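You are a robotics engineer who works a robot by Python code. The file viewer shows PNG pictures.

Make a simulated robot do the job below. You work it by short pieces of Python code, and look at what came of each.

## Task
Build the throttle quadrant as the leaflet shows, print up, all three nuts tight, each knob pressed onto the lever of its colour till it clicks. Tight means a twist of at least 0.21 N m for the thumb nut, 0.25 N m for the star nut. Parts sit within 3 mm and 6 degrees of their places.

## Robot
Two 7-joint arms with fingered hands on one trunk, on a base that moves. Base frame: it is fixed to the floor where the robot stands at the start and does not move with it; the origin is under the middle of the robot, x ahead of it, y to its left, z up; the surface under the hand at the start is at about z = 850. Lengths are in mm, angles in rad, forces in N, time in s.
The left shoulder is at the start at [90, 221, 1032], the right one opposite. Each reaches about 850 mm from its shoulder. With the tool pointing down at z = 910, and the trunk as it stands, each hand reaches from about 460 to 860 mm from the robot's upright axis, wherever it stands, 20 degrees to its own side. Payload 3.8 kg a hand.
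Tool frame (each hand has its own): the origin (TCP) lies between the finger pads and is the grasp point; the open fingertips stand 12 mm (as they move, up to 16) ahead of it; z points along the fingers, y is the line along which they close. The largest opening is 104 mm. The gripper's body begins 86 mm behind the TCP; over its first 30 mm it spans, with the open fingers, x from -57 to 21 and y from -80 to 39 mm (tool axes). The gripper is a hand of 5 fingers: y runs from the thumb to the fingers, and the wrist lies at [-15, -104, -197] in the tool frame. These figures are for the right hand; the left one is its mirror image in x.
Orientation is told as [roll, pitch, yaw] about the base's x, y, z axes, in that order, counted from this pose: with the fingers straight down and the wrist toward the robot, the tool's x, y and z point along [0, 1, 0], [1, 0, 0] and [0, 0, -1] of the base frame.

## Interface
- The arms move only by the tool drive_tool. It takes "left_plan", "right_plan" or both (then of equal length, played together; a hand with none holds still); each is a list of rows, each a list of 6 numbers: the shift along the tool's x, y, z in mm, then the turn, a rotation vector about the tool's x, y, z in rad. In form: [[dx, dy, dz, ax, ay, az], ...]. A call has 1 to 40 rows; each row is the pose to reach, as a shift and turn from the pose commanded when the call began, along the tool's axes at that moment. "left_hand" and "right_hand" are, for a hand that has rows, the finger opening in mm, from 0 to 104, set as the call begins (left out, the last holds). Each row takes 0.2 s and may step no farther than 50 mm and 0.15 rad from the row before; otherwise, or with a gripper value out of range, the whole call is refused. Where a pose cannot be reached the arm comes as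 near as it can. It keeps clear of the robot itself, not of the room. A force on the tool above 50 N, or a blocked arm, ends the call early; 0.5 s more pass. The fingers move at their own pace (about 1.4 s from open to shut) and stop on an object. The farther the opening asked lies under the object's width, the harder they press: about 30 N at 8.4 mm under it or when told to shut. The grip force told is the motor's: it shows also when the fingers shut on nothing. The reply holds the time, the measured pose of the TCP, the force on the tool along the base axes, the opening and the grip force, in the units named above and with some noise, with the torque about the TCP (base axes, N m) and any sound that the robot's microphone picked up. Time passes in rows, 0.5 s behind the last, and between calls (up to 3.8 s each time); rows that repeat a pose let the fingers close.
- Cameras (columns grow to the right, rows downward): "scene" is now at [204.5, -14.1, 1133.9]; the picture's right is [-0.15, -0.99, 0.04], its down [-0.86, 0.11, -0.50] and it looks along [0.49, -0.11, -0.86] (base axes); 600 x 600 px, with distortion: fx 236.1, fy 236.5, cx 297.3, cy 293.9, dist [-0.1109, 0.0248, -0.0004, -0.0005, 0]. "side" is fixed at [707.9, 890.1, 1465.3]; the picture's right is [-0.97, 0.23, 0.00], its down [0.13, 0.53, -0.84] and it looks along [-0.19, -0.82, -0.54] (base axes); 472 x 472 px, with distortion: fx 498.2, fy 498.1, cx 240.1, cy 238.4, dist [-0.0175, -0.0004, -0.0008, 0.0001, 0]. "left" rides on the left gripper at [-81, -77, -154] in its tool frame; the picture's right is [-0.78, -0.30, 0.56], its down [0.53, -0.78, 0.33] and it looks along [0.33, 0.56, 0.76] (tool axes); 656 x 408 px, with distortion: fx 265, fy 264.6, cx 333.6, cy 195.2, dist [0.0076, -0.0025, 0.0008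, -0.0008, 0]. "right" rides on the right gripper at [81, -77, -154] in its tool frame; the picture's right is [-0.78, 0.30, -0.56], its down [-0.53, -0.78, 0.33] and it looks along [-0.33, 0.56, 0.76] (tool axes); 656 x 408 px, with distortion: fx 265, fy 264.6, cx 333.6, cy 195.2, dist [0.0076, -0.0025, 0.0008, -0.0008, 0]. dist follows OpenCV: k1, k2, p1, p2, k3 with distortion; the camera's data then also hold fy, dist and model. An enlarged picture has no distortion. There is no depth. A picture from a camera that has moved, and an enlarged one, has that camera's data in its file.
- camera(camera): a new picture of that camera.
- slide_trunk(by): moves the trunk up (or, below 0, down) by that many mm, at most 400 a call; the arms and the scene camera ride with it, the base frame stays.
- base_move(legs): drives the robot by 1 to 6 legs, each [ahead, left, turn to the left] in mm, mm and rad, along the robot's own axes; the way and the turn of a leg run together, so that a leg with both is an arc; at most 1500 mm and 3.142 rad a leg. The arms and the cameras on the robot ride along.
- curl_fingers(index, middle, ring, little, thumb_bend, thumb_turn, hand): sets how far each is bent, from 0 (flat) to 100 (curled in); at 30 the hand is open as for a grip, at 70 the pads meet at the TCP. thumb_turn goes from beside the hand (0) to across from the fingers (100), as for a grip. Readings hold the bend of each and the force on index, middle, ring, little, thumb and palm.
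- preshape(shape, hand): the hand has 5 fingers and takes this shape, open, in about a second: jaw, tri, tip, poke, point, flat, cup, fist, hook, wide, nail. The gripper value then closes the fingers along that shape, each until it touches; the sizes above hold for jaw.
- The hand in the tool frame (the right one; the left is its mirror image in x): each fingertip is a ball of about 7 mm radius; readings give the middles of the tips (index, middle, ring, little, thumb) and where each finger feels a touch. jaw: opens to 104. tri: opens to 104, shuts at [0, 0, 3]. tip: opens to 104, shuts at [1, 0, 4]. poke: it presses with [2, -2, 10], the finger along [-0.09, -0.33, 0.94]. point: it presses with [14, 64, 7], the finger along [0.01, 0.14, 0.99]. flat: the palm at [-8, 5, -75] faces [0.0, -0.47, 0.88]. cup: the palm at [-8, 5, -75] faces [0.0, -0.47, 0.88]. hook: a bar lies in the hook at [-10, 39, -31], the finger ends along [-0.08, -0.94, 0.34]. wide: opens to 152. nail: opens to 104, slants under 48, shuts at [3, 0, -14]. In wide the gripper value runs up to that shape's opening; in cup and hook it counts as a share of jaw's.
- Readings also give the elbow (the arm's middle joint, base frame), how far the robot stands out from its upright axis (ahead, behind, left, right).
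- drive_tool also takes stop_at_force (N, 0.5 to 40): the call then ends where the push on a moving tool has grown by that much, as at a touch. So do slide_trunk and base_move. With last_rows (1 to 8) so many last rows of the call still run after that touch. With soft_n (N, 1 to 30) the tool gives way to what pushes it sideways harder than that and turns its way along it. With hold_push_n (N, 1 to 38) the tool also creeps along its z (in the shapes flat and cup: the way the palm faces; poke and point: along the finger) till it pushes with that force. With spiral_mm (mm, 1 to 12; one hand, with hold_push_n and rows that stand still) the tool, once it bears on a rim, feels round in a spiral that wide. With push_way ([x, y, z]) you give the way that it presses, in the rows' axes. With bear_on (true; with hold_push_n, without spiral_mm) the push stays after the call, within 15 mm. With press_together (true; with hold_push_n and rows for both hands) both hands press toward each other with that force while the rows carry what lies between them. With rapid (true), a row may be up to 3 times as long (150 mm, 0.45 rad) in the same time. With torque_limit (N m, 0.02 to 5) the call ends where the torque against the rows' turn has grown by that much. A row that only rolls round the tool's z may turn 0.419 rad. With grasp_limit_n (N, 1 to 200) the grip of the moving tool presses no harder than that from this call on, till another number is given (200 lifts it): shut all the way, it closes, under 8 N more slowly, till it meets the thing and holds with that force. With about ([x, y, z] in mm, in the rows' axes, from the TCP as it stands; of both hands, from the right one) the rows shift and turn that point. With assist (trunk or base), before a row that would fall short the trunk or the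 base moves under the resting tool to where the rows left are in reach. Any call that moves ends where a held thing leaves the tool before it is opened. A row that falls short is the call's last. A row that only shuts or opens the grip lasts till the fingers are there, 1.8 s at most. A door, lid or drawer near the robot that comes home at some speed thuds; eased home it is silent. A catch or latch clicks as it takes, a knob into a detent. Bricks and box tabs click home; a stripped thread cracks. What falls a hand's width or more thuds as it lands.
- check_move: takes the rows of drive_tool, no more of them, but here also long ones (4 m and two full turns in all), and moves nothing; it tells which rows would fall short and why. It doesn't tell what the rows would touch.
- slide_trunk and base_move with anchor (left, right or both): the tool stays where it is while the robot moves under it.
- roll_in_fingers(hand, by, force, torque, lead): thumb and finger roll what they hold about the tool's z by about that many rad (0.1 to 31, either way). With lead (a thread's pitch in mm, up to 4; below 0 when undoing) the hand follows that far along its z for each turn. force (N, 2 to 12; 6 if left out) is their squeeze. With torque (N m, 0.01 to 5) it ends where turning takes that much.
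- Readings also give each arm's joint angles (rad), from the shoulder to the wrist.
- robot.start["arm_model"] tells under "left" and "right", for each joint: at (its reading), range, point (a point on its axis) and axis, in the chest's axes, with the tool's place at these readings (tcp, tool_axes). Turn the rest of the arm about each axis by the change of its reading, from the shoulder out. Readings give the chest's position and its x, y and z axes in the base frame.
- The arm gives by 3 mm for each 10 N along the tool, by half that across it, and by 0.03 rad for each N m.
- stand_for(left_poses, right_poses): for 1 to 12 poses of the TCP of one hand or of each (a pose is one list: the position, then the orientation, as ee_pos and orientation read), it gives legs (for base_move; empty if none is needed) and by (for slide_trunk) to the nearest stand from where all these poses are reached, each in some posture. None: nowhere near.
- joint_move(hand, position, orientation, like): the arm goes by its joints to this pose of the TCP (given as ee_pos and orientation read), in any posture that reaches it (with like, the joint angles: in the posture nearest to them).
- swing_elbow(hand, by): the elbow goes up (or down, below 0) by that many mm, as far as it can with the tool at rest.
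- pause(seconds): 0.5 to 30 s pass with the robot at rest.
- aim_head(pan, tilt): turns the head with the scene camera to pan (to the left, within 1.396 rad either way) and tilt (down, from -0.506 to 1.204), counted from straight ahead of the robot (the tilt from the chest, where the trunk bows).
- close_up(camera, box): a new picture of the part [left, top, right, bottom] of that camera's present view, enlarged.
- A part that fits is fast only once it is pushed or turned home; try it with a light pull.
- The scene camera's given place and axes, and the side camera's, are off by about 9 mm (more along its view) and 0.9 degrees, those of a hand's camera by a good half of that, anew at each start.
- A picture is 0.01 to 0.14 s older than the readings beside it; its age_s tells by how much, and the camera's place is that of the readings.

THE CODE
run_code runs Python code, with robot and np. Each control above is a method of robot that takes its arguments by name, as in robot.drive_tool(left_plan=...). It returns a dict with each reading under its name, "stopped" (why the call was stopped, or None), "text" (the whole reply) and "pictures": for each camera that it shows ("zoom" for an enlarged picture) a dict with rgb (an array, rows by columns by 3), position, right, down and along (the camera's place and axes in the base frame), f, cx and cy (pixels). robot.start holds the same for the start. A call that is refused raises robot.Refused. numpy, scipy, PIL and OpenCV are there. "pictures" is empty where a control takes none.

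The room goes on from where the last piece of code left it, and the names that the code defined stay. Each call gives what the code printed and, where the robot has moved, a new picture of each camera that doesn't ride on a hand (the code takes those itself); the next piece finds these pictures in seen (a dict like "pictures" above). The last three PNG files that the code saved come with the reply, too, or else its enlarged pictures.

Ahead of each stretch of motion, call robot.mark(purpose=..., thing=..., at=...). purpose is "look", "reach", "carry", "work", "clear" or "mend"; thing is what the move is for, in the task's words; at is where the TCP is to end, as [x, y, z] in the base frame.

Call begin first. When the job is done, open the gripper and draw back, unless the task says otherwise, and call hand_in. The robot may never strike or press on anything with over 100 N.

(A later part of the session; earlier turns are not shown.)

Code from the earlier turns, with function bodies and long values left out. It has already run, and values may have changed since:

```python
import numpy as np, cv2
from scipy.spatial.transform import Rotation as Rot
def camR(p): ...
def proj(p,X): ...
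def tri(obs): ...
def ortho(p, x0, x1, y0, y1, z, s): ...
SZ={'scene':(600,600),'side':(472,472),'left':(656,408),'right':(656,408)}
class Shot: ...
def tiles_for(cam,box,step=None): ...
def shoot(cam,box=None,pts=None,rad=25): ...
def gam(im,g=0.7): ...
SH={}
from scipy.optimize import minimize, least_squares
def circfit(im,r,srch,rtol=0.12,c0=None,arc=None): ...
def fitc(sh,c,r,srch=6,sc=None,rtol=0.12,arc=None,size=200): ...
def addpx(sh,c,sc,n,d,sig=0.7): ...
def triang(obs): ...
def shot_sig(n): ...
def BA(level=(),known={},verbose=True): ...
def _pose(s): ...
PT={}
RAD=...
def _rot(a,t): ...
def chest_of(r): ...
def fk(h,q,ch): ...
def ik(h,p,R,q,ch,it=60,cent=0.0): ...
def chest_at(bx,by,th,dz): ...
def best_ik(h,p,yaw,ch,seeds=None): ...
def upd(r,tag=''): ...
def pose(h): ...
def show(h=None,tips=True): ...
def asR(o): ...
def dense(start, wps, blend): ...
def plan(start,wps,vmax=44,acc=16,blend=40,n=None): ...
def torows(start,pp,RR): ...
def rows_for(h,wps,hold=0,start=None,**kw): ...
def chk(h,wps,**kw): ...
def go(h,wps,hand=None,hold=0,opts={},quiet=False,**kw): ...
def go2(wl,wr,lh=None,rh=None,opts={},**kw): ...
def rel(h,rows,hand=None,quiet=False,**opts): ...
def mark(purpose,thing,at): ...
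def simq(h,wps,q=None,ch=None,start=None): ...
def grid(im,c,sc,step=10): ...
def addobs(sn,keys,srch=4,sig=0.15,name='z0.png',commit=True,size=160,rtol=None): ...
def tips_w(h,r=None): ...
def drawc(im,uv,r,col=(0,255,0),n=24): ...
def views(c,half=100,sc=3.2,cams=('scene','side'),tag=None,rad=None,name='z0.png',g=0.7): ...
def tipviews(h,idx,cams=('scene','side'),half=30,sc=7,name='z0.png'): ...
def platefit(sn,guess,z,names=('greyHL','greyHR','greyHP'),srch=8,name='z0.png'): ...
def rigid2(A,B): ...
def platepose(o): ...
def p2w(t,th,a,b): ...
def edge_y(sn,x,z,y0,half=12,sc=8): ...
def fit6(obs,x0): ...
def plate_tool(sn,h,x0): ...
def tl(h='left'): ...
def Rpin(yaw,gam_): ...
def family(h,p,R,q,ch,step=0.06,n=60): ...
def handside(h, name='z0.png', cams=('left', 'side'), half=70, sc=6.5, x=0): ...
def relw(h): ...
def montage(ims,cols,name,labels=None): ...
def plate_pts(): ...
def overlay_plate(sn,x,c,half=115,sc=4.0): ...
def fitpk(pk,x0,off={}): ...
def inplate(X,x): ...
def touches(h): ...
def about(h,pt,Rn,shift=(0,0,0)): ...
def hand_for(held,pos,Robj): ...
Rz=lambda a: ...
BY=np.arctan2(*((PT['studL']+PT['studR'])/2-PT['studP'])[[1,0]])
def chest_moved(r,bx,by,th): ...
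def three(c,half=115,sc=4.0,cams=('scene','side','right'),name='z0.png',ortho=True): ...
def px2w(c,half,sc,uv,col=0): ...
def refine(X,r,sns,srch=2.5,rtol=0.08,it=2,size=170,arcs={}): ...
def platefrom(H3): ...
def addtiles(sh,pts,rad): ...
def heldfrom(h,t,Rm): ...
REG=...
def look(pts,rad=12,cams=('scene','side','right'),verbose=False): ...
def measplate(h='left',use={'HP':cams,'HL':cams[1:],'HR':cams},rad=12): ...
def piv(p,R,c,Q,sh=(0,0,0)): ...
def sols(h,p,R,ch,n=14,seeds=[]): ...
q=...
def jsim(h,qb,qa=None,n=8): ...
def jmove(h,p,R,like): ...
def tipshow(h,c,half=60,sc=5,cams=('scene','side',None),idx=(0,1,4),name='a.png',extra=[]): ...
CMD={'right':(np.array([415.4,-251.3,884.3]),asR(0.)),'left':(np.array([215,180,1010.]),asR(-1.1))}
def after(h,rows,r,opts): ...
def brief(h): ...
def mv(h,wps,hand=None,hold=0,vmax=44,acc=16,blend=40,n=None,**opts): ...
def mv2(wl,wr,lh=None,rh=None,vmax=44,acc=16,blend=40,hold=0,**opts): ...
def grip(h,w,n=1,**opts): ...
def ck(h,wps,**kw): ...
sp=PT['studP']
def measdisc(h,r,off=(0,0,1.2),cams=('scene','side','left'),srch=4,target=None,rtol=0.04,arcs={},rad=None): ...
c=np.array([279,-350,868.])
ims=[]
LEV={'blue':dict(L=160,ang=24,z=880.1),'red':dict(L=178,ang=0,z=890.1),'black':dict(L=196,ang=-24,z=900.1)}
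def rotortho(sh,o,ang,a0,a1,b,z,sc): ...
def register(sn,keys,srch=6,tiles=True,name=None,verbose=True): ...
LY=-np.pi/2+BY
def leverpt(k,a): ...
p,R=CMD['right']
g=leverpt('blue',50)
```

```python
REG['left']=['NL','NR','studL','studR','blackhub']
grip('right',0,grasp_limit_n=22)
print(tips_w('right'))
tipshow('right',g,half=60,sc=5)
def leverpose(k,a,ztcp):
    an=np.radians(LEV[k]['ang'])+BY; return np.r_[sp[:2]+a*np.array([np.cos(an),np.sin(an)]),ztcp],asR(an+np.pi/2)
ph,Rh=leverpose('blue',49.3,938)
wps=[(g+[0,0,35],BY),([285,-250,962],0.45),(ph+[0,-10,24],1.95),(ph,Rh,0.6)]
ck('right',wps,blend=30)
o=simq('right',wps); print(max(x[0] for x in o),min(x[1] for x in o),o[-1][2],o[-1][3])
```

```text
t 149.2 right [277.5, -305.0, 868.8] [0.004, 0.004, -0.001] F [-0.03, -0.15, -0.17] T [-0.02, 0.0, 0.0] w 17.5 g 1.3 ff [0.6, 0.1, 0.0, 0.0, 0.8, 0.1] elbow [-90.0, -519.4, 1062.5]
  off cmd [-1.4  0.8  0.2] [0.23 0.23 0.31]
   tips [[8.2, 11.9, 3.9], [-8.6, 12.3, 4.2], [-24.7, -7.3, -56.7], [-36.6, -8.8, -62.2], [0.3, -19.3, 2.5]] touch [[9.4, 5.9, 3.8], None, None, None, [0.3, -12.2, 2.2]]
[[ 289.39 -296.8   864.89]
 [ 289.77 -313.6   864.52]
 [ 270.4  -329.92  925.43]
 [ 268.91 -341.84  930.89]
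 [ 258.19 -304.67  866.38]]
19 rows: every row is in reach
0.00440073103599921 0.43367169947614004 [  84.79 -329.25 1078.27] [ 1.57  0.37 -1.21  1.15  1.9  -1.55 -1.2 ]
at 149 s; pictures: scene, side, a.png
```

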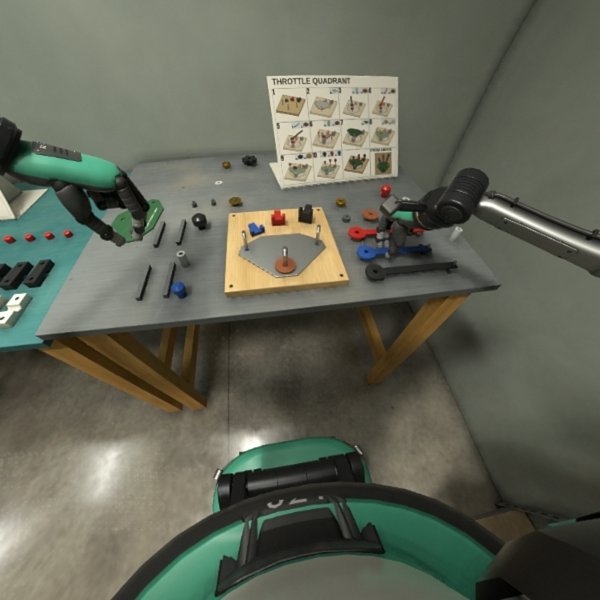

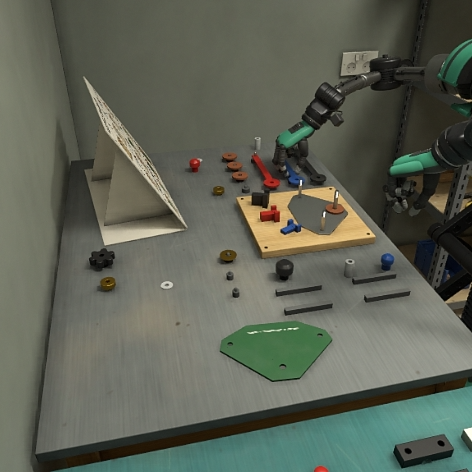

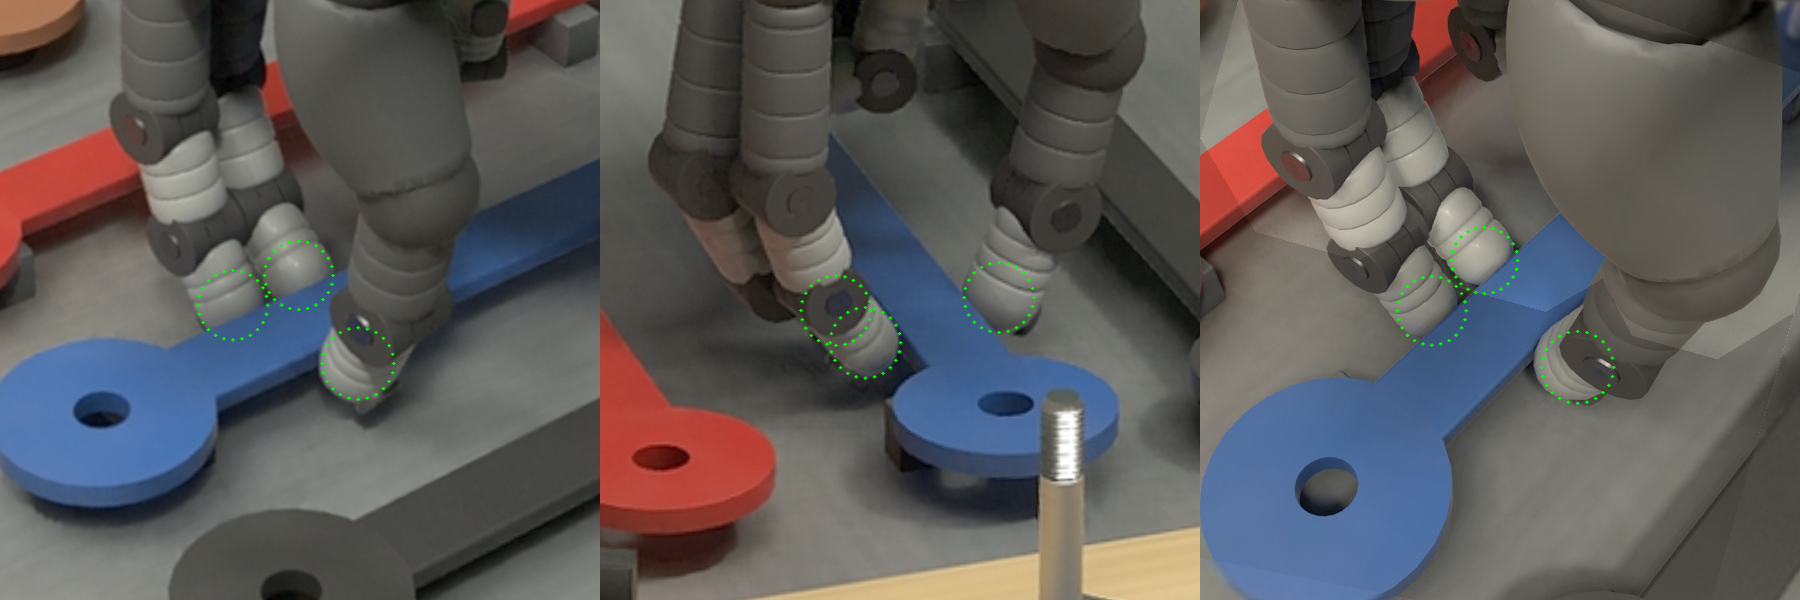

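```python
rows=[[0.]*6]*2
r=upd(robot.drive_tool(right_plan=rows)); brief('right'); print(r['right_fingertips'],r.get('right_touch')); print(tips_w('right'))
tipshow('right',g,half=60,sc=5)
```

```text
t 150.1 right [277.9, -305.1, 867.7] [0.004, 0.004, -0.001] F [-0.01, -0.17, -0.02] T [0.01, 0.01, 0.04] w 12.2 g 22.0 ff [10.4, 9.4, 0.0, 0.1, 19.8, 0.1] elbow [-90.0, -519.4, 1062.5]
[[8.5, 9.8, 3.7], [-10.0, 8.8, 2.8], [-24.7, -6.9, -60.8], [-35.2, -7.8, -67.3], [1.1, -16.7, 2.4]] [[8.1, 5.6, 4.0], [-10.2, 6.3, 3.1], None, None, [-0.1, -11.6, 3.7]]
[[ 287.69 -296.6   863.99]
 [ 286.68 -315.1   864.82]
 [ 271.22 -330.04  928.43]
 [ 270.33 -340.56  934.89]
 [ 261.19 -303.97  865.37]]
at 150 s; pictures: scene, side, a.png
```

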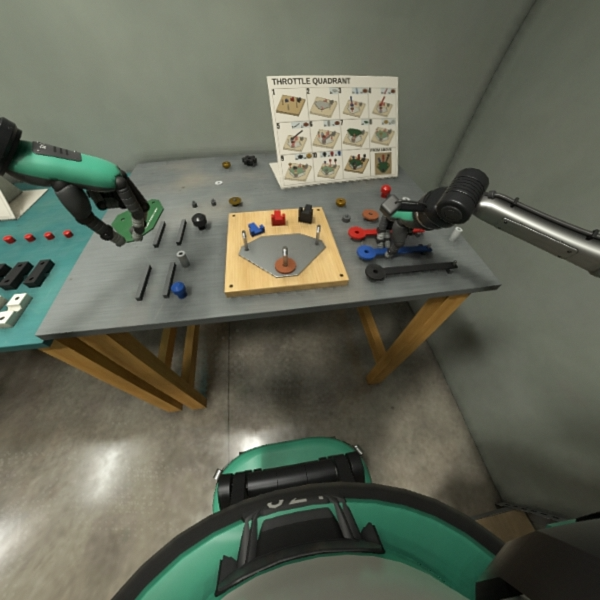

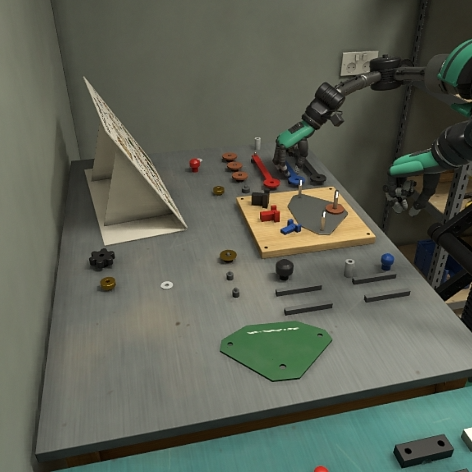

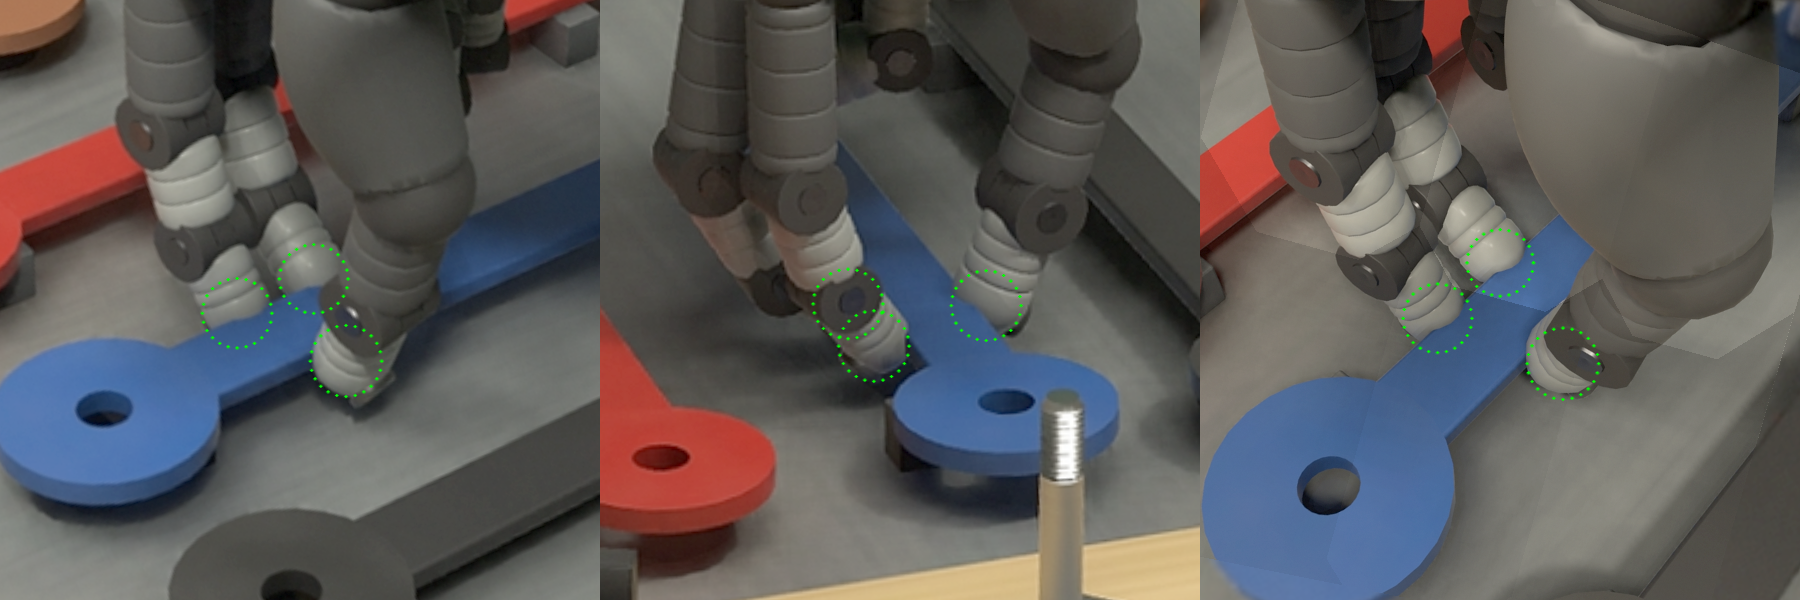

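```python
def measlever(k,hub0,pin0,cams_h=('scene','left','right'),cams_p=('side','scene','left'),srch=5,srchp=5):
    allc=list(dict.fromkeys(cams_h+cams_p)); look([hub0,pin0],28,allc)
    Xh,e,i1,_=refine(hub0,5.45,['t'+c for c in cams_h],srch=srch,rtol=0.04,size=200)
    Xp,e2,i2,_=refine(pin0,2.0,['t'+c for c in cams_p],srch=srchp,rtol=0.1,size=200)
    d=Xp-Xh; print('hub',Xh,e,'off',(Xh-sp).round(2),'\npin',Xp,e2,'len',np.hypot(*d[:2]).round(1),'ang',np.degrees(np.arctan2(d[1],d[0])-BY).round(2),'pin rise-12',(d[2]-12).round(1))
    v=[gam(SH['t'+c].facing(Xh,33.3,3)[0]) for c in cams_h]+[gam(SH['t'+c].facing(Xp,20,5)[0]) for c in cams_p]
    montage(i1+i2+v,len(i1+i2),'a.png'); return Xh,Xp
p,R=pose('right')
Xh,e,_,_=refine(PT['bluehub']+[-4.5,0,0],5.45,['tscene','tside','tright'],srch=4); hub_t=R.T@(Xh-p); print(Xh,e,hub_t)
Rh=asR(np.radians(24)+BY+np.pi/2); ph=np.r_[sp[:2],938]-Rh@hub_t; print(ph)
mark('carry','blue lever',ph-[0,0,51])
pc,_=CMD['right']
mv('right',[(pc+[0,0,35],BY),([285,-250,962],0.45),(ph+[0,-10,22],1.95),(ph,Rh,0.6)],blend=30,vmax=40,acc=12)
p,R=pose('right'); hub0=p+R@hub_t; pin0=hub0+R@np.array([-160,0,-12.])
look([hub0,pin0],28,('scene','side','left','right'))
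montage([gam(SH['t'+c].facing(X,30,6)[0]) for X in (hub0,pin0) for c in ('scene','side','left','right')],4,'a.png')
```

```text
[ 275.22 -256.    868.39] [0.67 0.46 1.01] [49.1  -2.73 -0.48]
[288.23 -43.6  937.52]
t 154.7 right [288.5, -42.9, 938.1] [0.002, 0.001, 1.979] F [0.5, 0.7, -1.0] T [-0.01, 0.03, -0.01] w 11.2 g 21.9 ff [10.6, 10.3, 0.1, 0.0, 20.9, 0.1] elbow [81.0, -319.5, 1057.3]
  off cmd [0.3 0.7 0.6] [-0.1   0.08 -0.25]
at 155 s; pictures: scene, side, a.png
```

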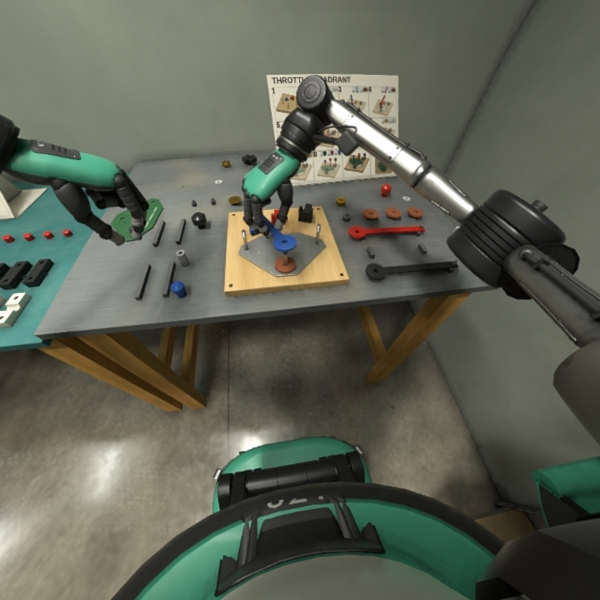

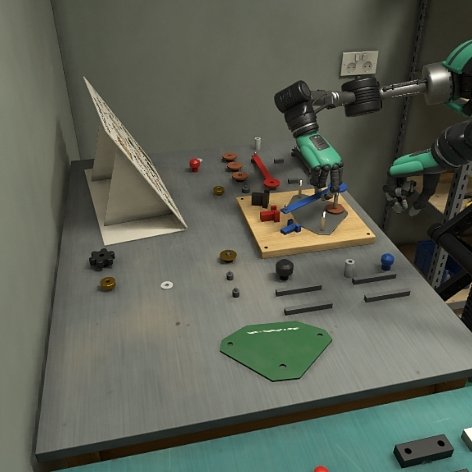

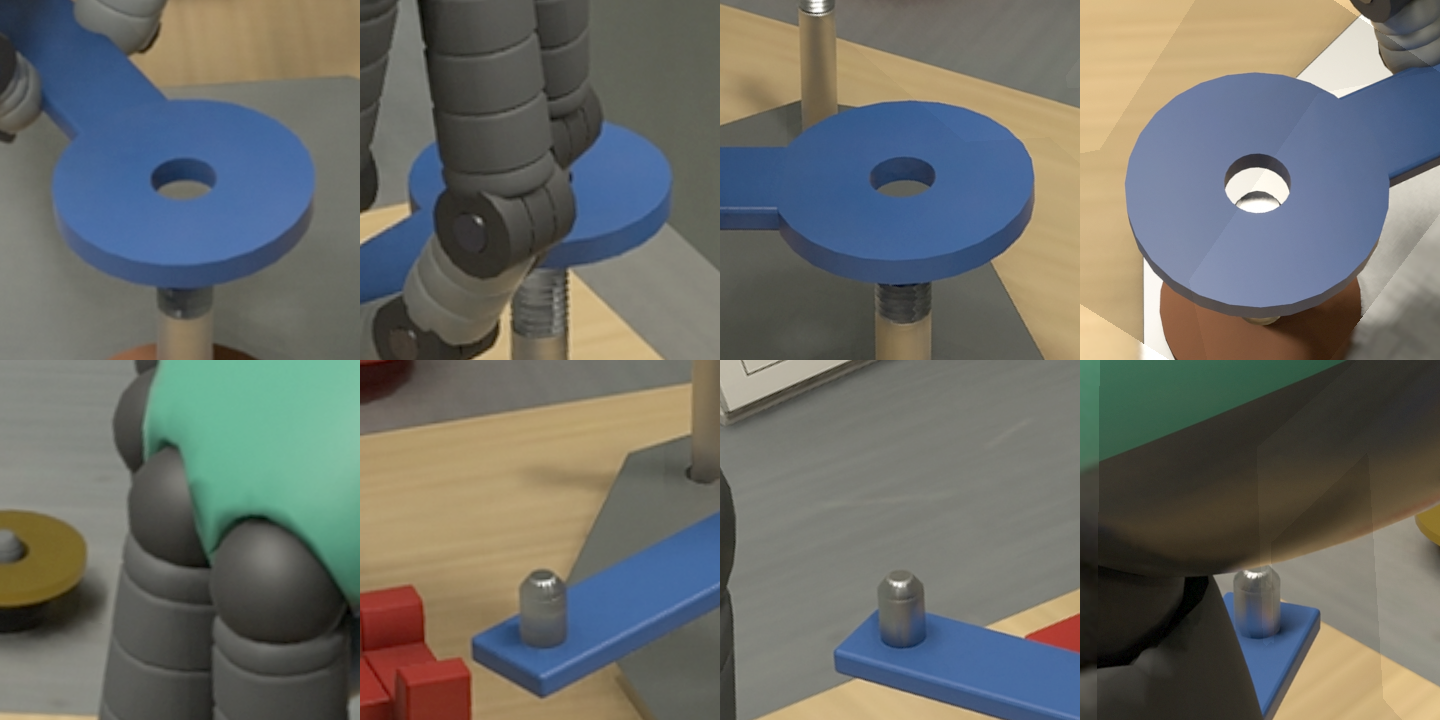

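```python
def pick(c,half,sc,items):
    n=int(round(2*half*sc)); obs=[]
    for sn,uv in items:
        im,topx,toxn=SH[sn].facing(c,half,sc); obs.append((SH[sn],toxn((uv[0]%n,uv[1]%n))))
    return triang(obs)
pin0,e=pick(pin0,30,6,[('tside',(542,575)),('tleft',(901,576)),('tright',(1256,568))]); print(pin0,e)
Xh,Xp=measlever('blue',hub0,pin0,cams_p=('side','left'),srch=3,srchp=1.5)
```

```text
[390.98  -0.91 943.92] [0.19 0.47 0.47]
hub [244.26 -65.53 939.06] [0.03 0.05 0.07] off [-0.08  0.25 11.  ] 
pin [391.12  -0.98 943.77] [0.09 0.09] len 160.4 ang 24.09 pin rise-12 -7.3
at 155 s; pictures: a.png
```

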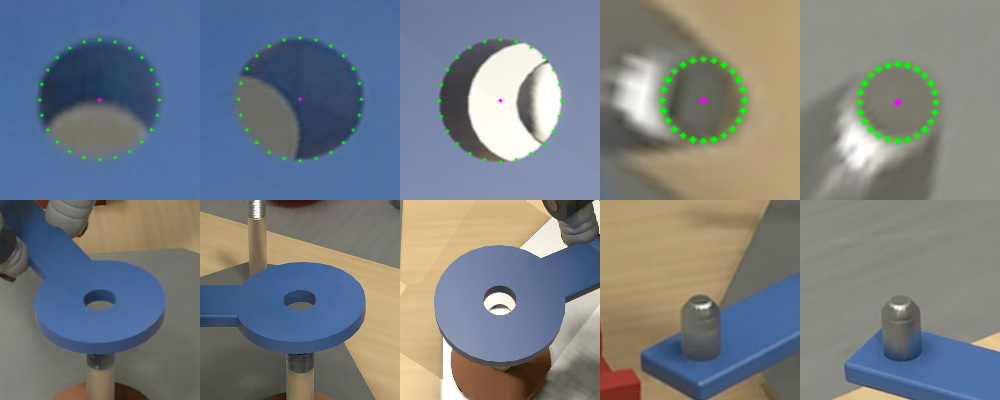

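```python
def leverdown(k,Xh,Xp,above=1.4,gain=0.6):
    l=LEV[k]; an=np.radians(l['ang'])+BY; d=Xp-Xh; pc,Rc=CMD['right']; pm,Rm=pose('right')
    pitch=np.arctan2(d[2]-12,np.hypot(*d[:2])); dy=(an-np.arctan2(d[1],d[0]))*gain
    Hc=pc+Rc@(Rm.T@(Xh-pm))   # hub where the commanded pose would put it
    xy=Hc[:2]+gain*(sp-Xh)[:2]
    Q1=Rz(dy); Q2=Rot.from_rotvec(np.array([-np.sin(an),np.cos(an),0])*pitch).as_matrix()@Q1
    def W(z,Q,v): return (np.r_[xy,z]+Q@(pc-Hc),Q@Rc,v)
    return [W(Hc[2]-2.5,Q1,0.5),W(923,Q1,0.5),W(903 if l['z']<895 else 913,Q2,1),W(l['z']+5+above,Q2,1)]
w=leverdown('blue',Xh,Xp); print([x[0] for x in w])
mv('right',w,vmax=5,acc=3,blend=1,stop_at_force=4)
def leverview(k):
    l=LEV[k]; an=np.radians(l['ang'])+BY; d=np.array([np.cos(an),np.sin(an),0]); h=np.r_[sp[:2],l['z']+5]; e=h+d*(l['L']-18); ims=[]
    for cam in ('scene','side','left','right'):
        s=SH['t'+cam]=shoot(cam,pts=[h,e],rad=40); ims+=[gam(s.facing(h,40,5)[0]),gam(s.facing(e,40,5)[0])]
    montage(ims[0::2]+ims[1::2],4,'a.png')
leverview('blue')
```

```text
[array([288.3 , -43.79, 935.02]), array([288.3 , -43.79, 922.14]), array([288.29, -43.79, 904.39]), array([288.29, -43.79, 887.89])]
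t 158.2 right [288.1, -43.6, 887.6] [-0.041, -0.001, 1.983] F [0.0, 0.6, -0.7] T [0.0, -0.04, 0.05] w 10.8 g 22.2 ff [9.7, 10.9, 0.1, 0.0, 20.1, 0.1] elbow [76.1, -327.4, 1029.9]
  off cmd [-0.2  0.2 -0.3] [-0.05  0.25  0.04]
at 158 s; pictures: scene, side, a.png
```

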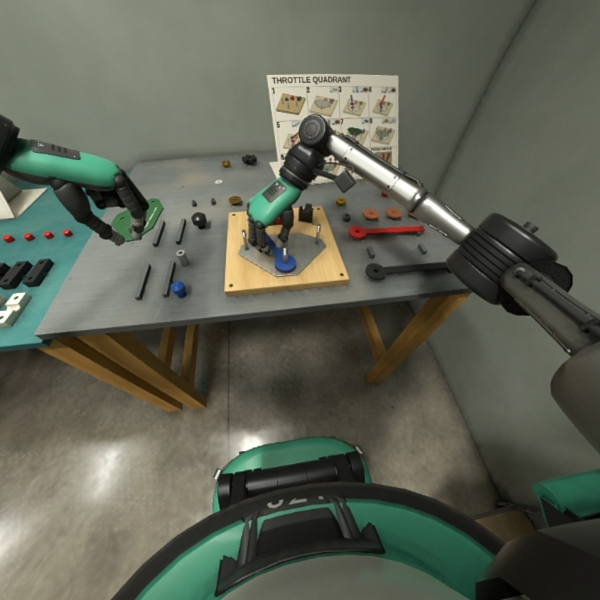

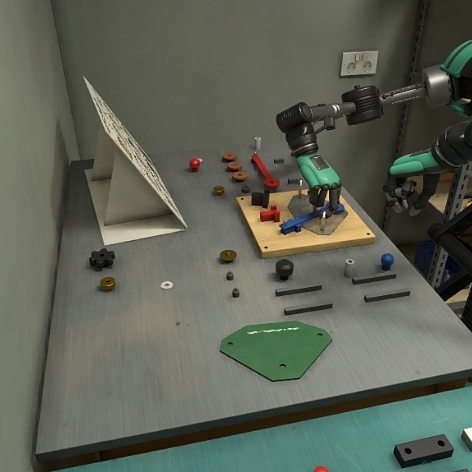

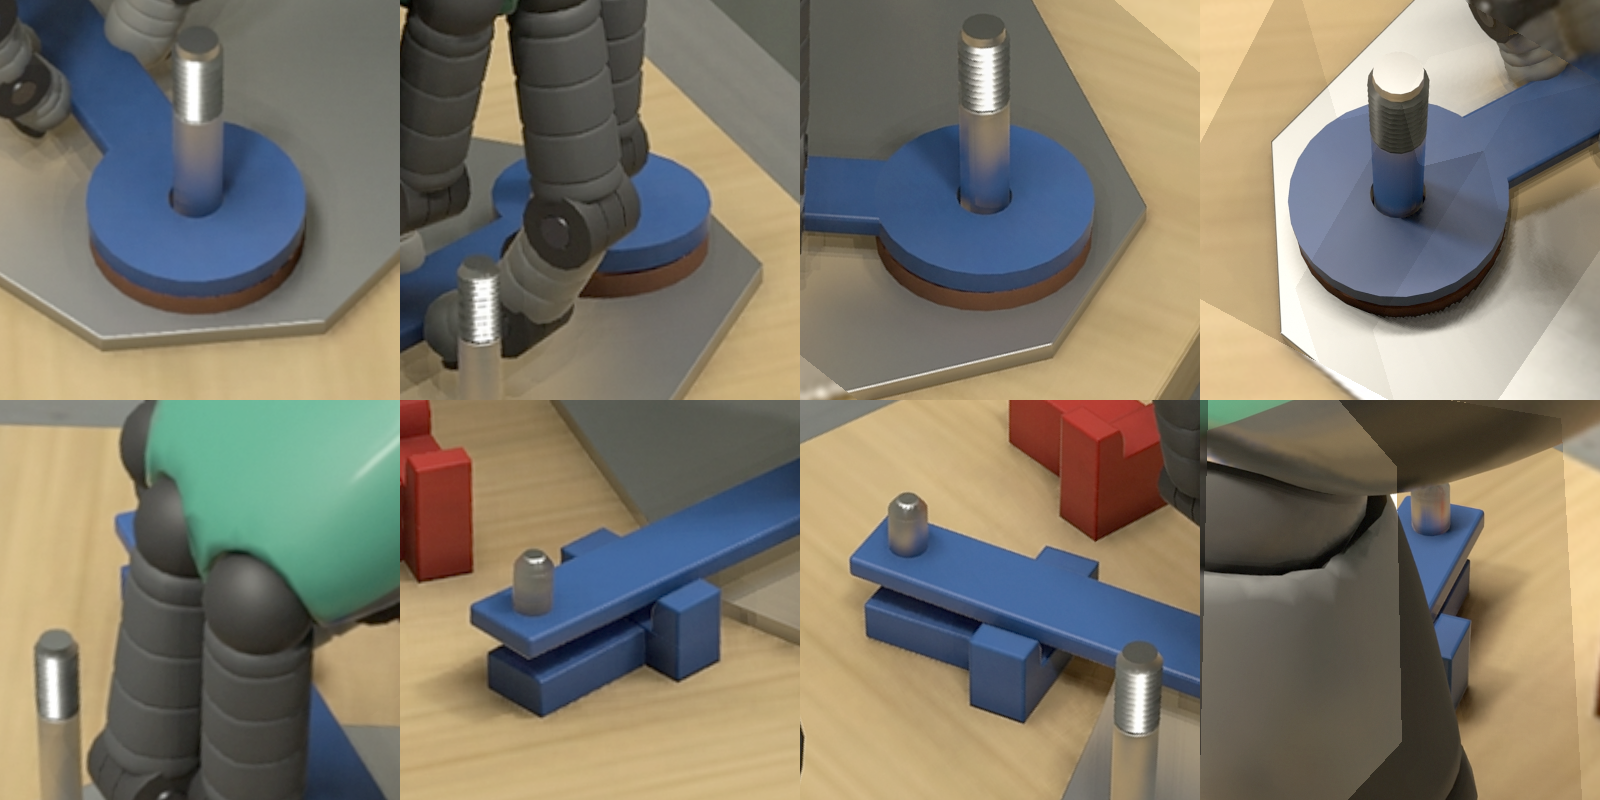

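```python
def seatpts(k):
    l=LEV[k]; an=np.radians(l['ang'])+BY; d=np.array([np.cos(an),np.sin(an),0]); h=np.r_[sp[:2],l['z']+5]; return h,h+d*(l['L']-18),h+d*l['L']+[0,0,12],an
h_,e_,pin_,an=seatpts('blue')
register('tleft',REG['left'],verbose=True)
X,e=pick(e_,40,5,[('tside',(533,554)),('tleft',(907,497))])
X,e,i2,_=refine(X,2.0,['tside','tleft'],srch=1.5,rtol=0.1,size=200)
print(X,e,'lat/along/up',(Rz(-an)@(X-pin_)).round(2))
ims=[rotortho(SH[s],sp,an,112,174,28,X[2]-12.5,8) for s in ['tside','tleft','tright']]
montage(ims,3,'a.png')
```

```text
tleft err [ 1.6  -1.46 -0.65] [-0.    0.11  0.13] {'NL': (3.0, 0.1), 'NR': (3.6, 0.0), 'studL': (3.0, 0.1), 'studR': (3.4, 0.1), 'blackhub': (3.9, 0.1)}
[391.93   2.04 905.01] [0.6 0.6] lat/along/up [2.4  2.96 7.91]
at 158 s; pictures: a.png
```

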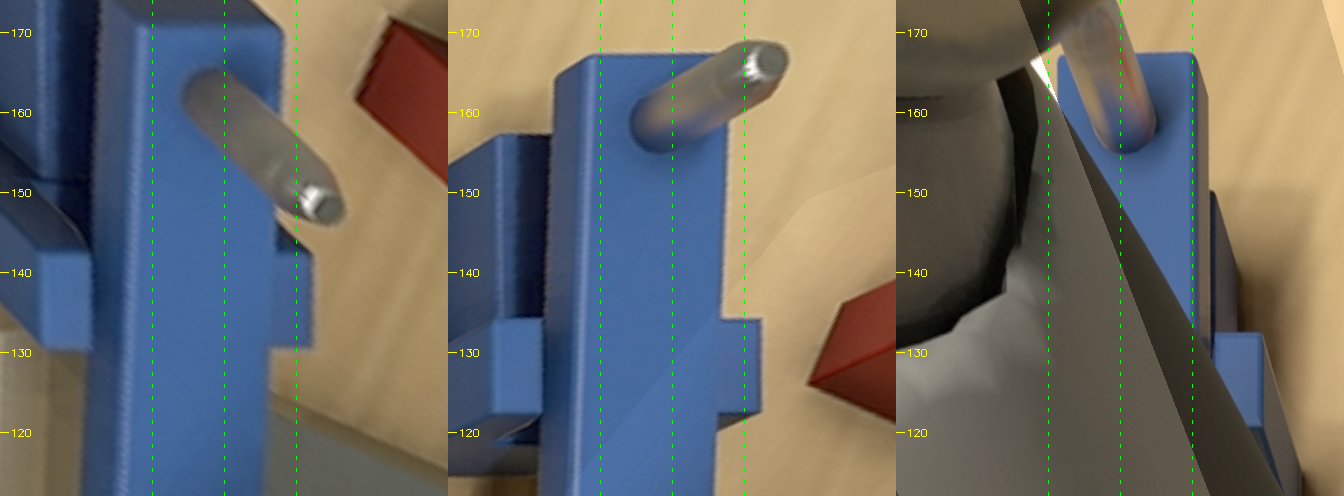

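```python
p,R=CMD['right']
mark('clear','blue lever',p+[0,0,70])
grip('right',54)
leverview('blue')
```

```text
t 159.9 right [288.3, -43.9, 887.8] [-0.041, -0.001, 1.981] F [-0.13, 0.11, 0.02] T [0.03, 0.01, 0.02] w 53.7 g 0.0 ff [0.0, 0.1, 0.0, 0.0, 0.0, 0.0] elbow [76.1, -327.4, 1029.9]
  off cmd [ 0.  -0.1 -0.1] [-0.05  0.25 -0.07]
   tips [[8.3, 34.3, 3.5], [-10.0, 33.7, 3.6], [-24.1, -6.8, -57.6], [-36.7, -7.8, -63.4], [0.3, -36.3, 3.0]] touch None
at 160 s; pictures: scene, side, a.png
```

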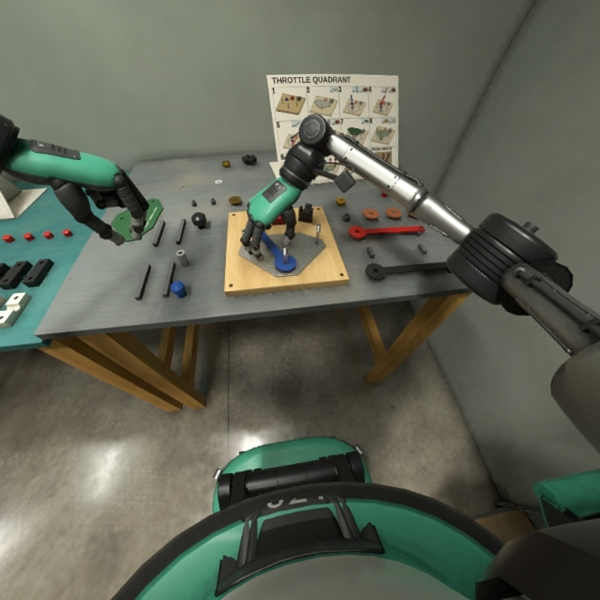

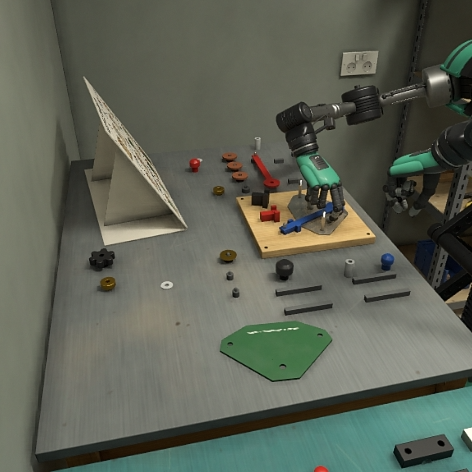

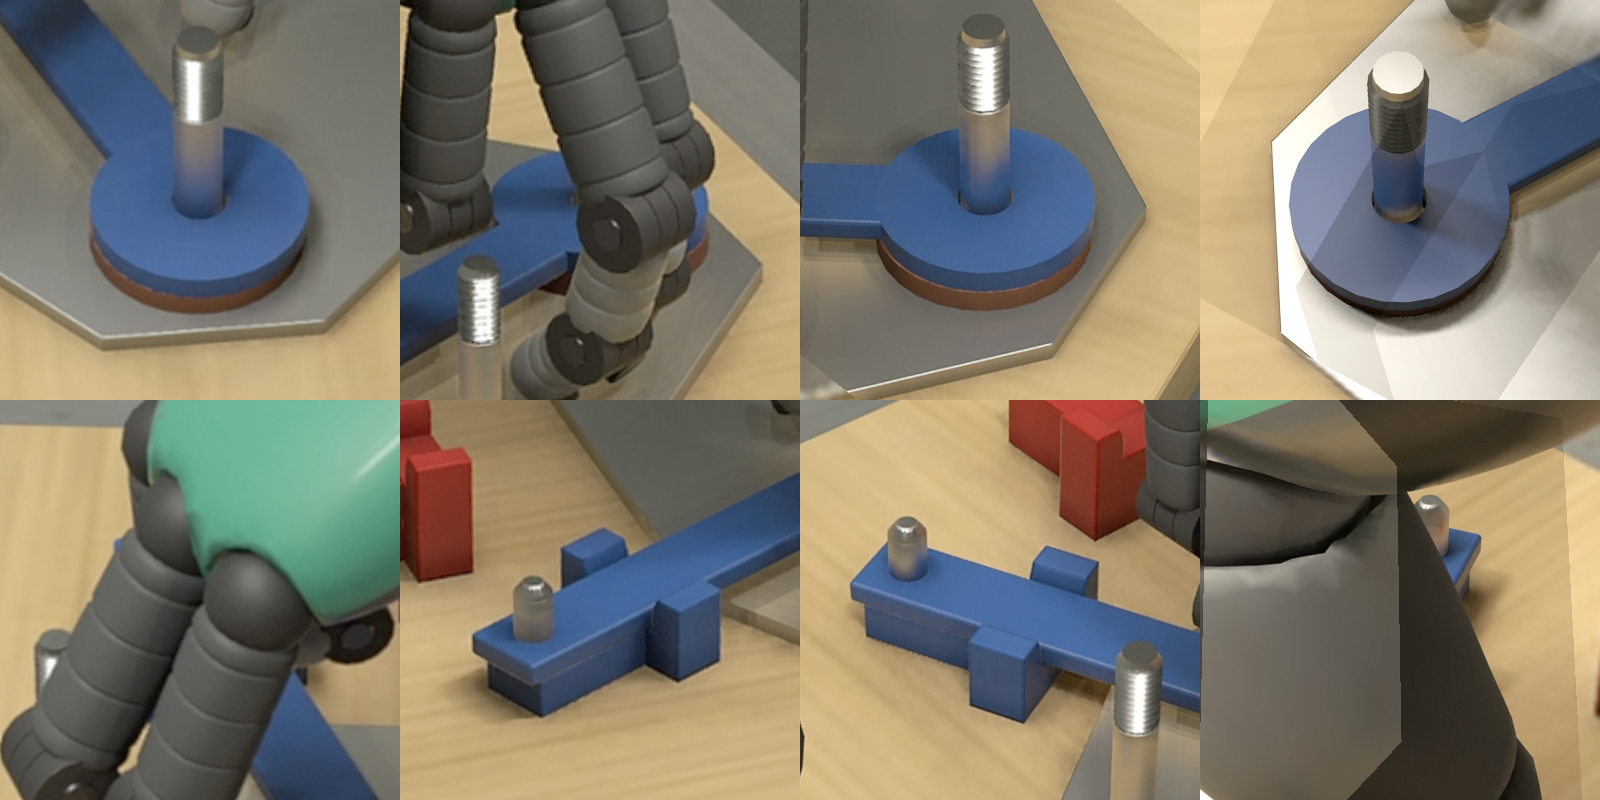

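```python
def close(h,lim,tries=2):
    r=grip(h,0,n=1,grasp_limit_n=lim)
    for i in range(tries):
        if r[h+'_grip_force']>0.7*lim: break
        r=upd(robot.drive_tool(**{h+'_plan':[[0.]*6]})); brief(h); print('   tips',r[h+'_fingertips'],'touch',r.get(h+'_touch'))
    return r
def get_washer(k,zup=962):
    p,R=CMD['right']; g=np.r_[PT[k][:2],868.6]
    mark('reach','brown washer',g)
    mv('right',[(np.r_[p[:2],zup],R),(np.r_[g[0]-10,g[1]+25,955],0.1),(g+[0,0,30],0.),(g,0.,0.35)],blend=25)
    assert np.linalg.norm(pose('right')[0]-g)<3.5
    r=close('right',15); assert 30<r['right_gripper_width']<42 and min(r['right_finger forces'][i] for i in(0,1,4))>3
    mark('carry','brown washer',[sp[0],sp[1],895])
    mv('right',[(g+[0,0,30],0.),([g[0]-30,g[1]+36,960],0.1),([sp[0]+8,sp[1]-8,958],0.48),([sp[0]+0.4,sp[1],938.0],0.5,0.6)],blend=30)
    return measdisc('right',5.5,target=sp,cams=('scene','left','right'))
X=get_washer('brown2')
```

```text
t 164.6 right [417.4, -320.1, 868.3] [-0.002, 0.0, 0.002] F [-0.5, -0.3, -1.1] T [-0.01, -0.02, -0.02] w 53.6 g 0.1 ff [0.0, 0.0, 0.0, 0.0, 0.1, 0.1] elbow [4.1, -449.8, 1047.6]
  off cmd [-0.3 -0.4 -0.3] [-0.11 -0.    0.11]
t 166.1 right [417.5, -319.7, 868.6] [-0.001, -0.002, 0.002] F [0.03, -0.01, 0.01] T [-0.02, 0.06, 0.0] w 34.8 g 10.4 ff [6.6, 6.5, 0.0, 0.0, 12.1, 0.1] elbow [4.6, -451.5, 1049.8]
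  off cmd [-0.2 -0.   0. ] [-0.06 -0.11  0.11]
   tips [[9.1, 24.3, 3.9], [-8.9, 22.9, 3.6], [-25.1, -7.5, -59.4], [-35.8, -7.4, -66.1], [-0.6, -26.3, 3.0]] touch [[8.6, 20.1, 4.0], [-7.3, 19.3, 4.0], None, None, [1.9, -22.3, 2.6]]
t 166.5 right [417.5, -319.7, 868.6] [-0.001, -0.002, 0.002] F [0.23, -0.28, -0.21] T [0.0, 0.01, 0.01] w 35.9 g 10.4 ff [5.4, 4.7, 0.0, 0.0, 9.3, 0.0] elbow [4.6, -451.5, 1049.8]
   tips [[9.1, 24.3, 3.9], [-8.9, 22.9, 3.6], [-25.9, -6.6, -62.9], [-35.8, -5.8, -69.3], [-0.3, -27.0, 3.0]] touch [[7.9, 18.7, 4.2], [-7.5, 18.4, 4.4], None, None, [2.4, -21.6, 3.3]]
t 166.8 right [417.5, -319.7, 868.6] [-0.001, -0.002, 0.002] F [0.14, 0.31, 0.06] T [0.03, 0.03, 0.05] w 35.9 g 10.4 ff [5.4, 4.6, 0.0, 0.0, 9.3, 0.1] elbow [4.6, -451.5, 1049.8]
   tips [[9.1, 24.3, 3.9], [-8.9, 22.9, 3.6], [-24.9, -5.2, -64.7], [-37.7, -5.5, -70.3], [-0.3, -27.0, 3.0]] touch [[7.4, 18.5, 3.7], [-7.3, 19.4, 4.1], None, None, [2.2, -22.5, 3.3]]
t 169.6 right [244.4, -65.6, 939.8] [-0.001, 0.004, 0.501] F [0.0, 0.1, 0.3] T [0.01, -0.03, 0.01] w 34.8 g 11.0 ff [6.0, 3.9, 0.0, 0.1, 9.2, 0.1] elbow [37.2, -421.1, 1049.9]
  off cmd [-0.3  0.2  1.8] [-0.16  0.17  0.06]
disc [242.46 -63.47 939.57] res [0.07 0.03 0.07] in tool [ 2.8  -0.68  0.23] ('off', array([-1.88,  2.31, 11.51]))
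at 170 s; pictures: scene, side, a.png
```

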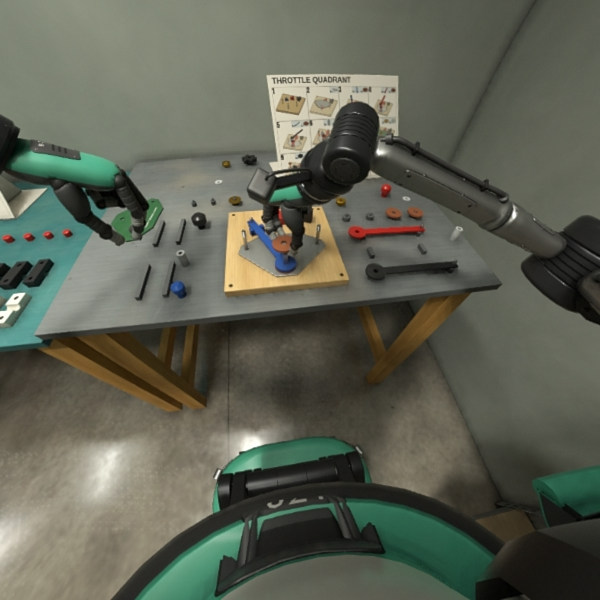

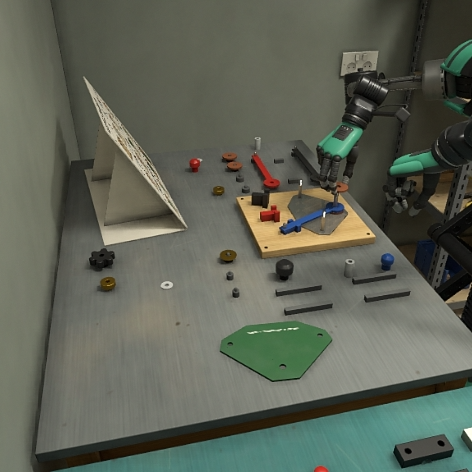

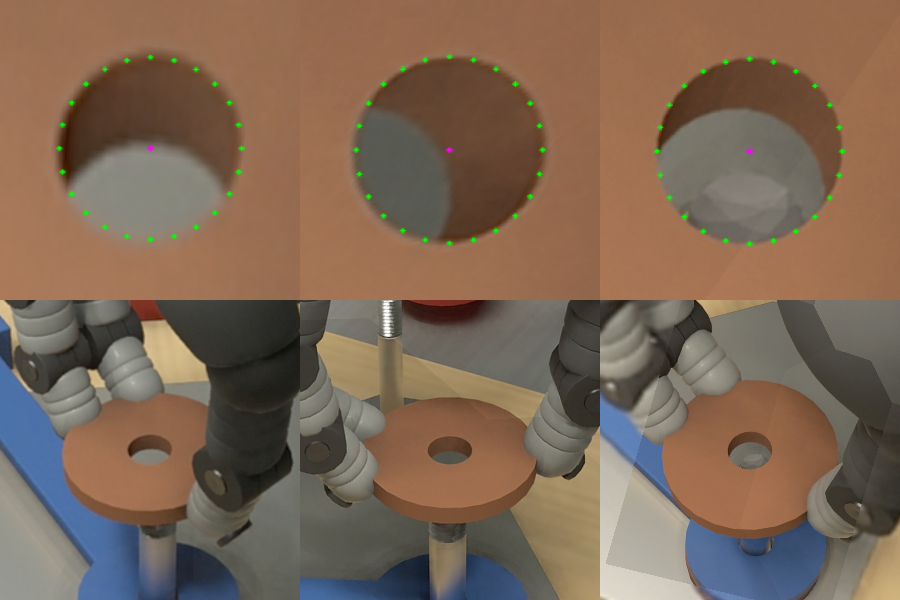

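```python
def aimxy(h,X,T,keep=0.5):
    pc,Rc=CMD[h]; pm,Rm=pose(h); return pc[:2]+(T-X)[:2]+(1-keep)*(pm-pc)[:2]
def thread(h,X,T,zend,thick=5,guard=4,keep=0.5):
    pc,Rc=CMD[h]; xy=aimxy(h,X,T,keep); gap=X[2]-thick-T[2]
    return mv(h,[(np.r_[xy,pc[2]-max(gap-3.0,0.5)],Rc,0.5),(np.r_[xy,pc[2]-gap-4],Rc,0.5),(np.r_[xy,zend],Rc)],vmax=5,acc=3,blend=0.5,stop_at_force=guard)
thread('right',X,sp,897.3)
views(np.r_[sp[:2],pose('right')[0][2]],45,5,cams=('scene','side','left'))
```

```text
t 172.3 right [247.2, -67.3, 897.6] [-0.001, 0.004, 0.501] F [0.5, 0.1, -0.5] T [-0.03, -0.01, 0.01] w 34.3 g 10.3 ff [6.2, 3.5, 0.1, 0.0, 8.9, 0.0] elbow [28.6, -426.2, 1032.2]
  off cmd [0.7 0.7 0.3] [-0.16  0.17  0.06]
at 172 s; pictures: scene, side, z0.png
```

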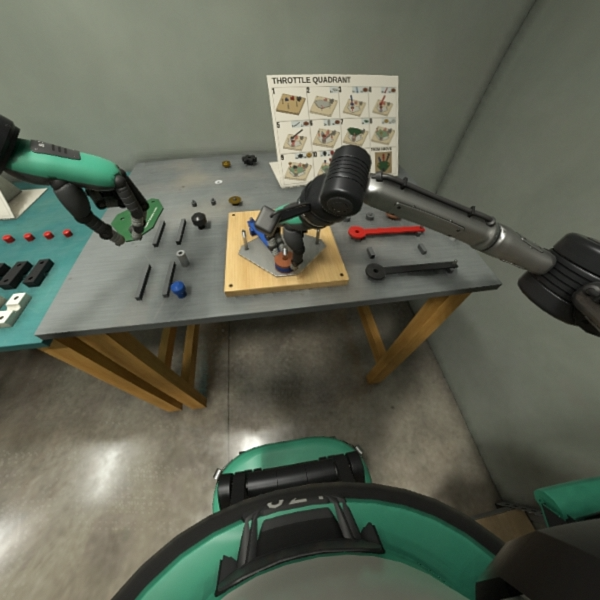

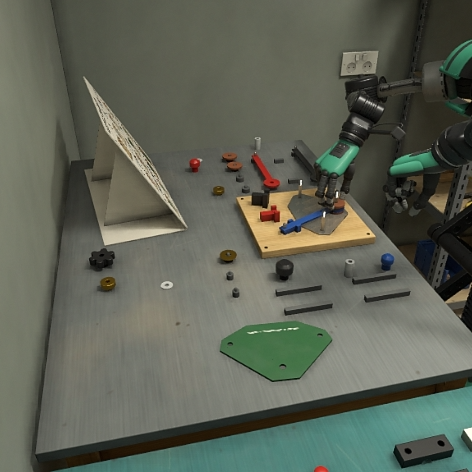

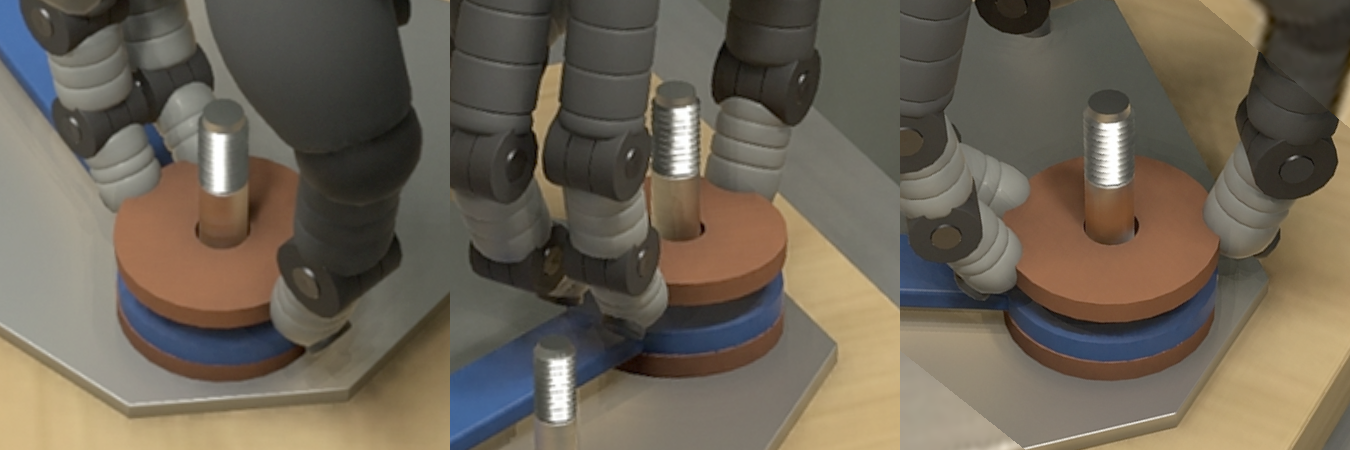

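```python
def get_lever(k,a):
    p,R=CMD['right']; g=leverpt(k,a)+[2.5,0,0]; g[2]=868.8
    mark('clear','brown washer',[p[0],p[1],950])
    grip('right',48)
    mark('reach',k+' lever',g)
    mv('right',[(np.r_[p[:2],955],R),(np.r_[g[0]-10,g[1]+30,950],0.05),(g+[0,0,30],BY),(g,BY,0.35)],blend=22)
    assert np.linalg.norm(pose('right')[0]-g)<3.5
    r=close('right',22); assert 8<r['right_gripper_width']<19 and min(r['right_finger forces'][i] for i in(0,1,4))>3
    p,R=pose('right'); look([PT[k+'hub']],30,('scene','side'))
    Xh,e,_,_=refine(PT[k+'hub'],5.45,['tscene','tside'],srch=6); hub_t=R.T@(Xh-p); print('hub',Xh,e,hub_t)
    if e.max()>0.8: hub_t=np.array([a,-2.7,-0.3])
    yaw=np.radians(LEV[k]['ang'])+BY+np.pi/2; Rh=asR(yaw); ph=np.r_[sp[:2],937.5]-Rh@hub_t
    mark('carry',k+' lever',np.r_[ph[:2],LEV[k]['z']+7])
    pc,_=CMD['right']
    mv('right',[(pc+[0,0,35],BY),([0.8*pc[0]+0.2*ph[0],-255,964],0.3),(ph+[0,-10,24],yaw-0.04),(ph,Rh,0.6)],blend=30,vmax=40,acc=12)
    p,R=pose('right'); hub0=p+R@hub_t; pin0=hub0+R@np.array([-LEV[k]['L'],0,-12.])
    look([hub0,pin0],28,('scene','side','left','right'))
    montage([gam(SH['t'+c].facing(X,30,6)[0]) for X in (hub0,pin0) for c in ('scene','side','left','right')],4,'a.png')
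    return hub0,pin0
hub0,pin0=get_lever('red',62)
```

```text
t 173.8 right [247.2, -67.2, 897.9] [0.0, 0.004, 0.501] F [0.06, 0.17, 0.13] T [0.01, 0.0, -0.02] w 47.5 g 0.0 ff [0.1, 0.1, 0.1, 0.0, 0.0, 0.1] elbow [29.7, -424.3, 1033.1]
  off cmd [0.7 0.8 0.6] [-0.11  0.2   0.06]
   tips [[8.9, 31.0, 4.0], [-8.6, 31.0, 4.1], [-25.9, -6.7, -56.9], [-37.5, -6.9, -64.7], [-0.3, -32.4, 2.7]] touch None
t 176.8 right [346.5, -318.5, 868.2] [0.001, -0.004, 0.001] F [-0.1, -0.1, 0.9] T [0.0, 0.01, 0.03] w 47.5 g 0.0 ff [0.0, 0.1, 0.0, 0.1, 0.0, 0.1] elbow [-48.1, -494.2, 1050.1]
  off cmd [-0.8 -0.3 -0.6] [ 0.06 -0.23  0.42]
t 178.9 right [346.6, -318.4, 868.6] [0.001, -0.004, 0.001] F [-0.07, -0.04, 0.01] T [-0.02, 0.0, -0.03] w 11.1 g 22.2 ff [11.4, 9.7, 0.1, 0.0, 21.3, 0.0] elbow [-48.1, -494.2, 1050.1]
  off cmd [-0.7 -0.2 -0.2] [ 0.06 -0.23  0.42]
   tips [[7.1, 12.4, 4.6], [-9.4, 12.2, 3.2], [-24.6, -7.5, -60.1], [-35.2, -7.5, -65.8], [0.1, -14.8, 3.3]] touch [[7.7, 8.3, 4.3], [-9.8, 6.9, 3.4], None, None, [0.2, -9.7, 3.0]]
hub [ 344.65 -256.38  868.25] [0.02 0.02] [62.02 -1.89  0.4 ]
t 182.8 right [305.8, -65.0, 939.4] [0.001, 0.004, 1.566] F [0.9, -0.5, -1.5] T [0.01, 0.03, 0.02] w 11.0 g 21.4 ff [11.2, 11.0, 0.0, 0.0, 22.1, 0.1] elbow [67.6, -363.0, 1047.4]
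  off cmd [-0.6 -0.7  1.5] [-0.23  0.06  0.09]
at 183 s; pictures: scene, side, a.png
```

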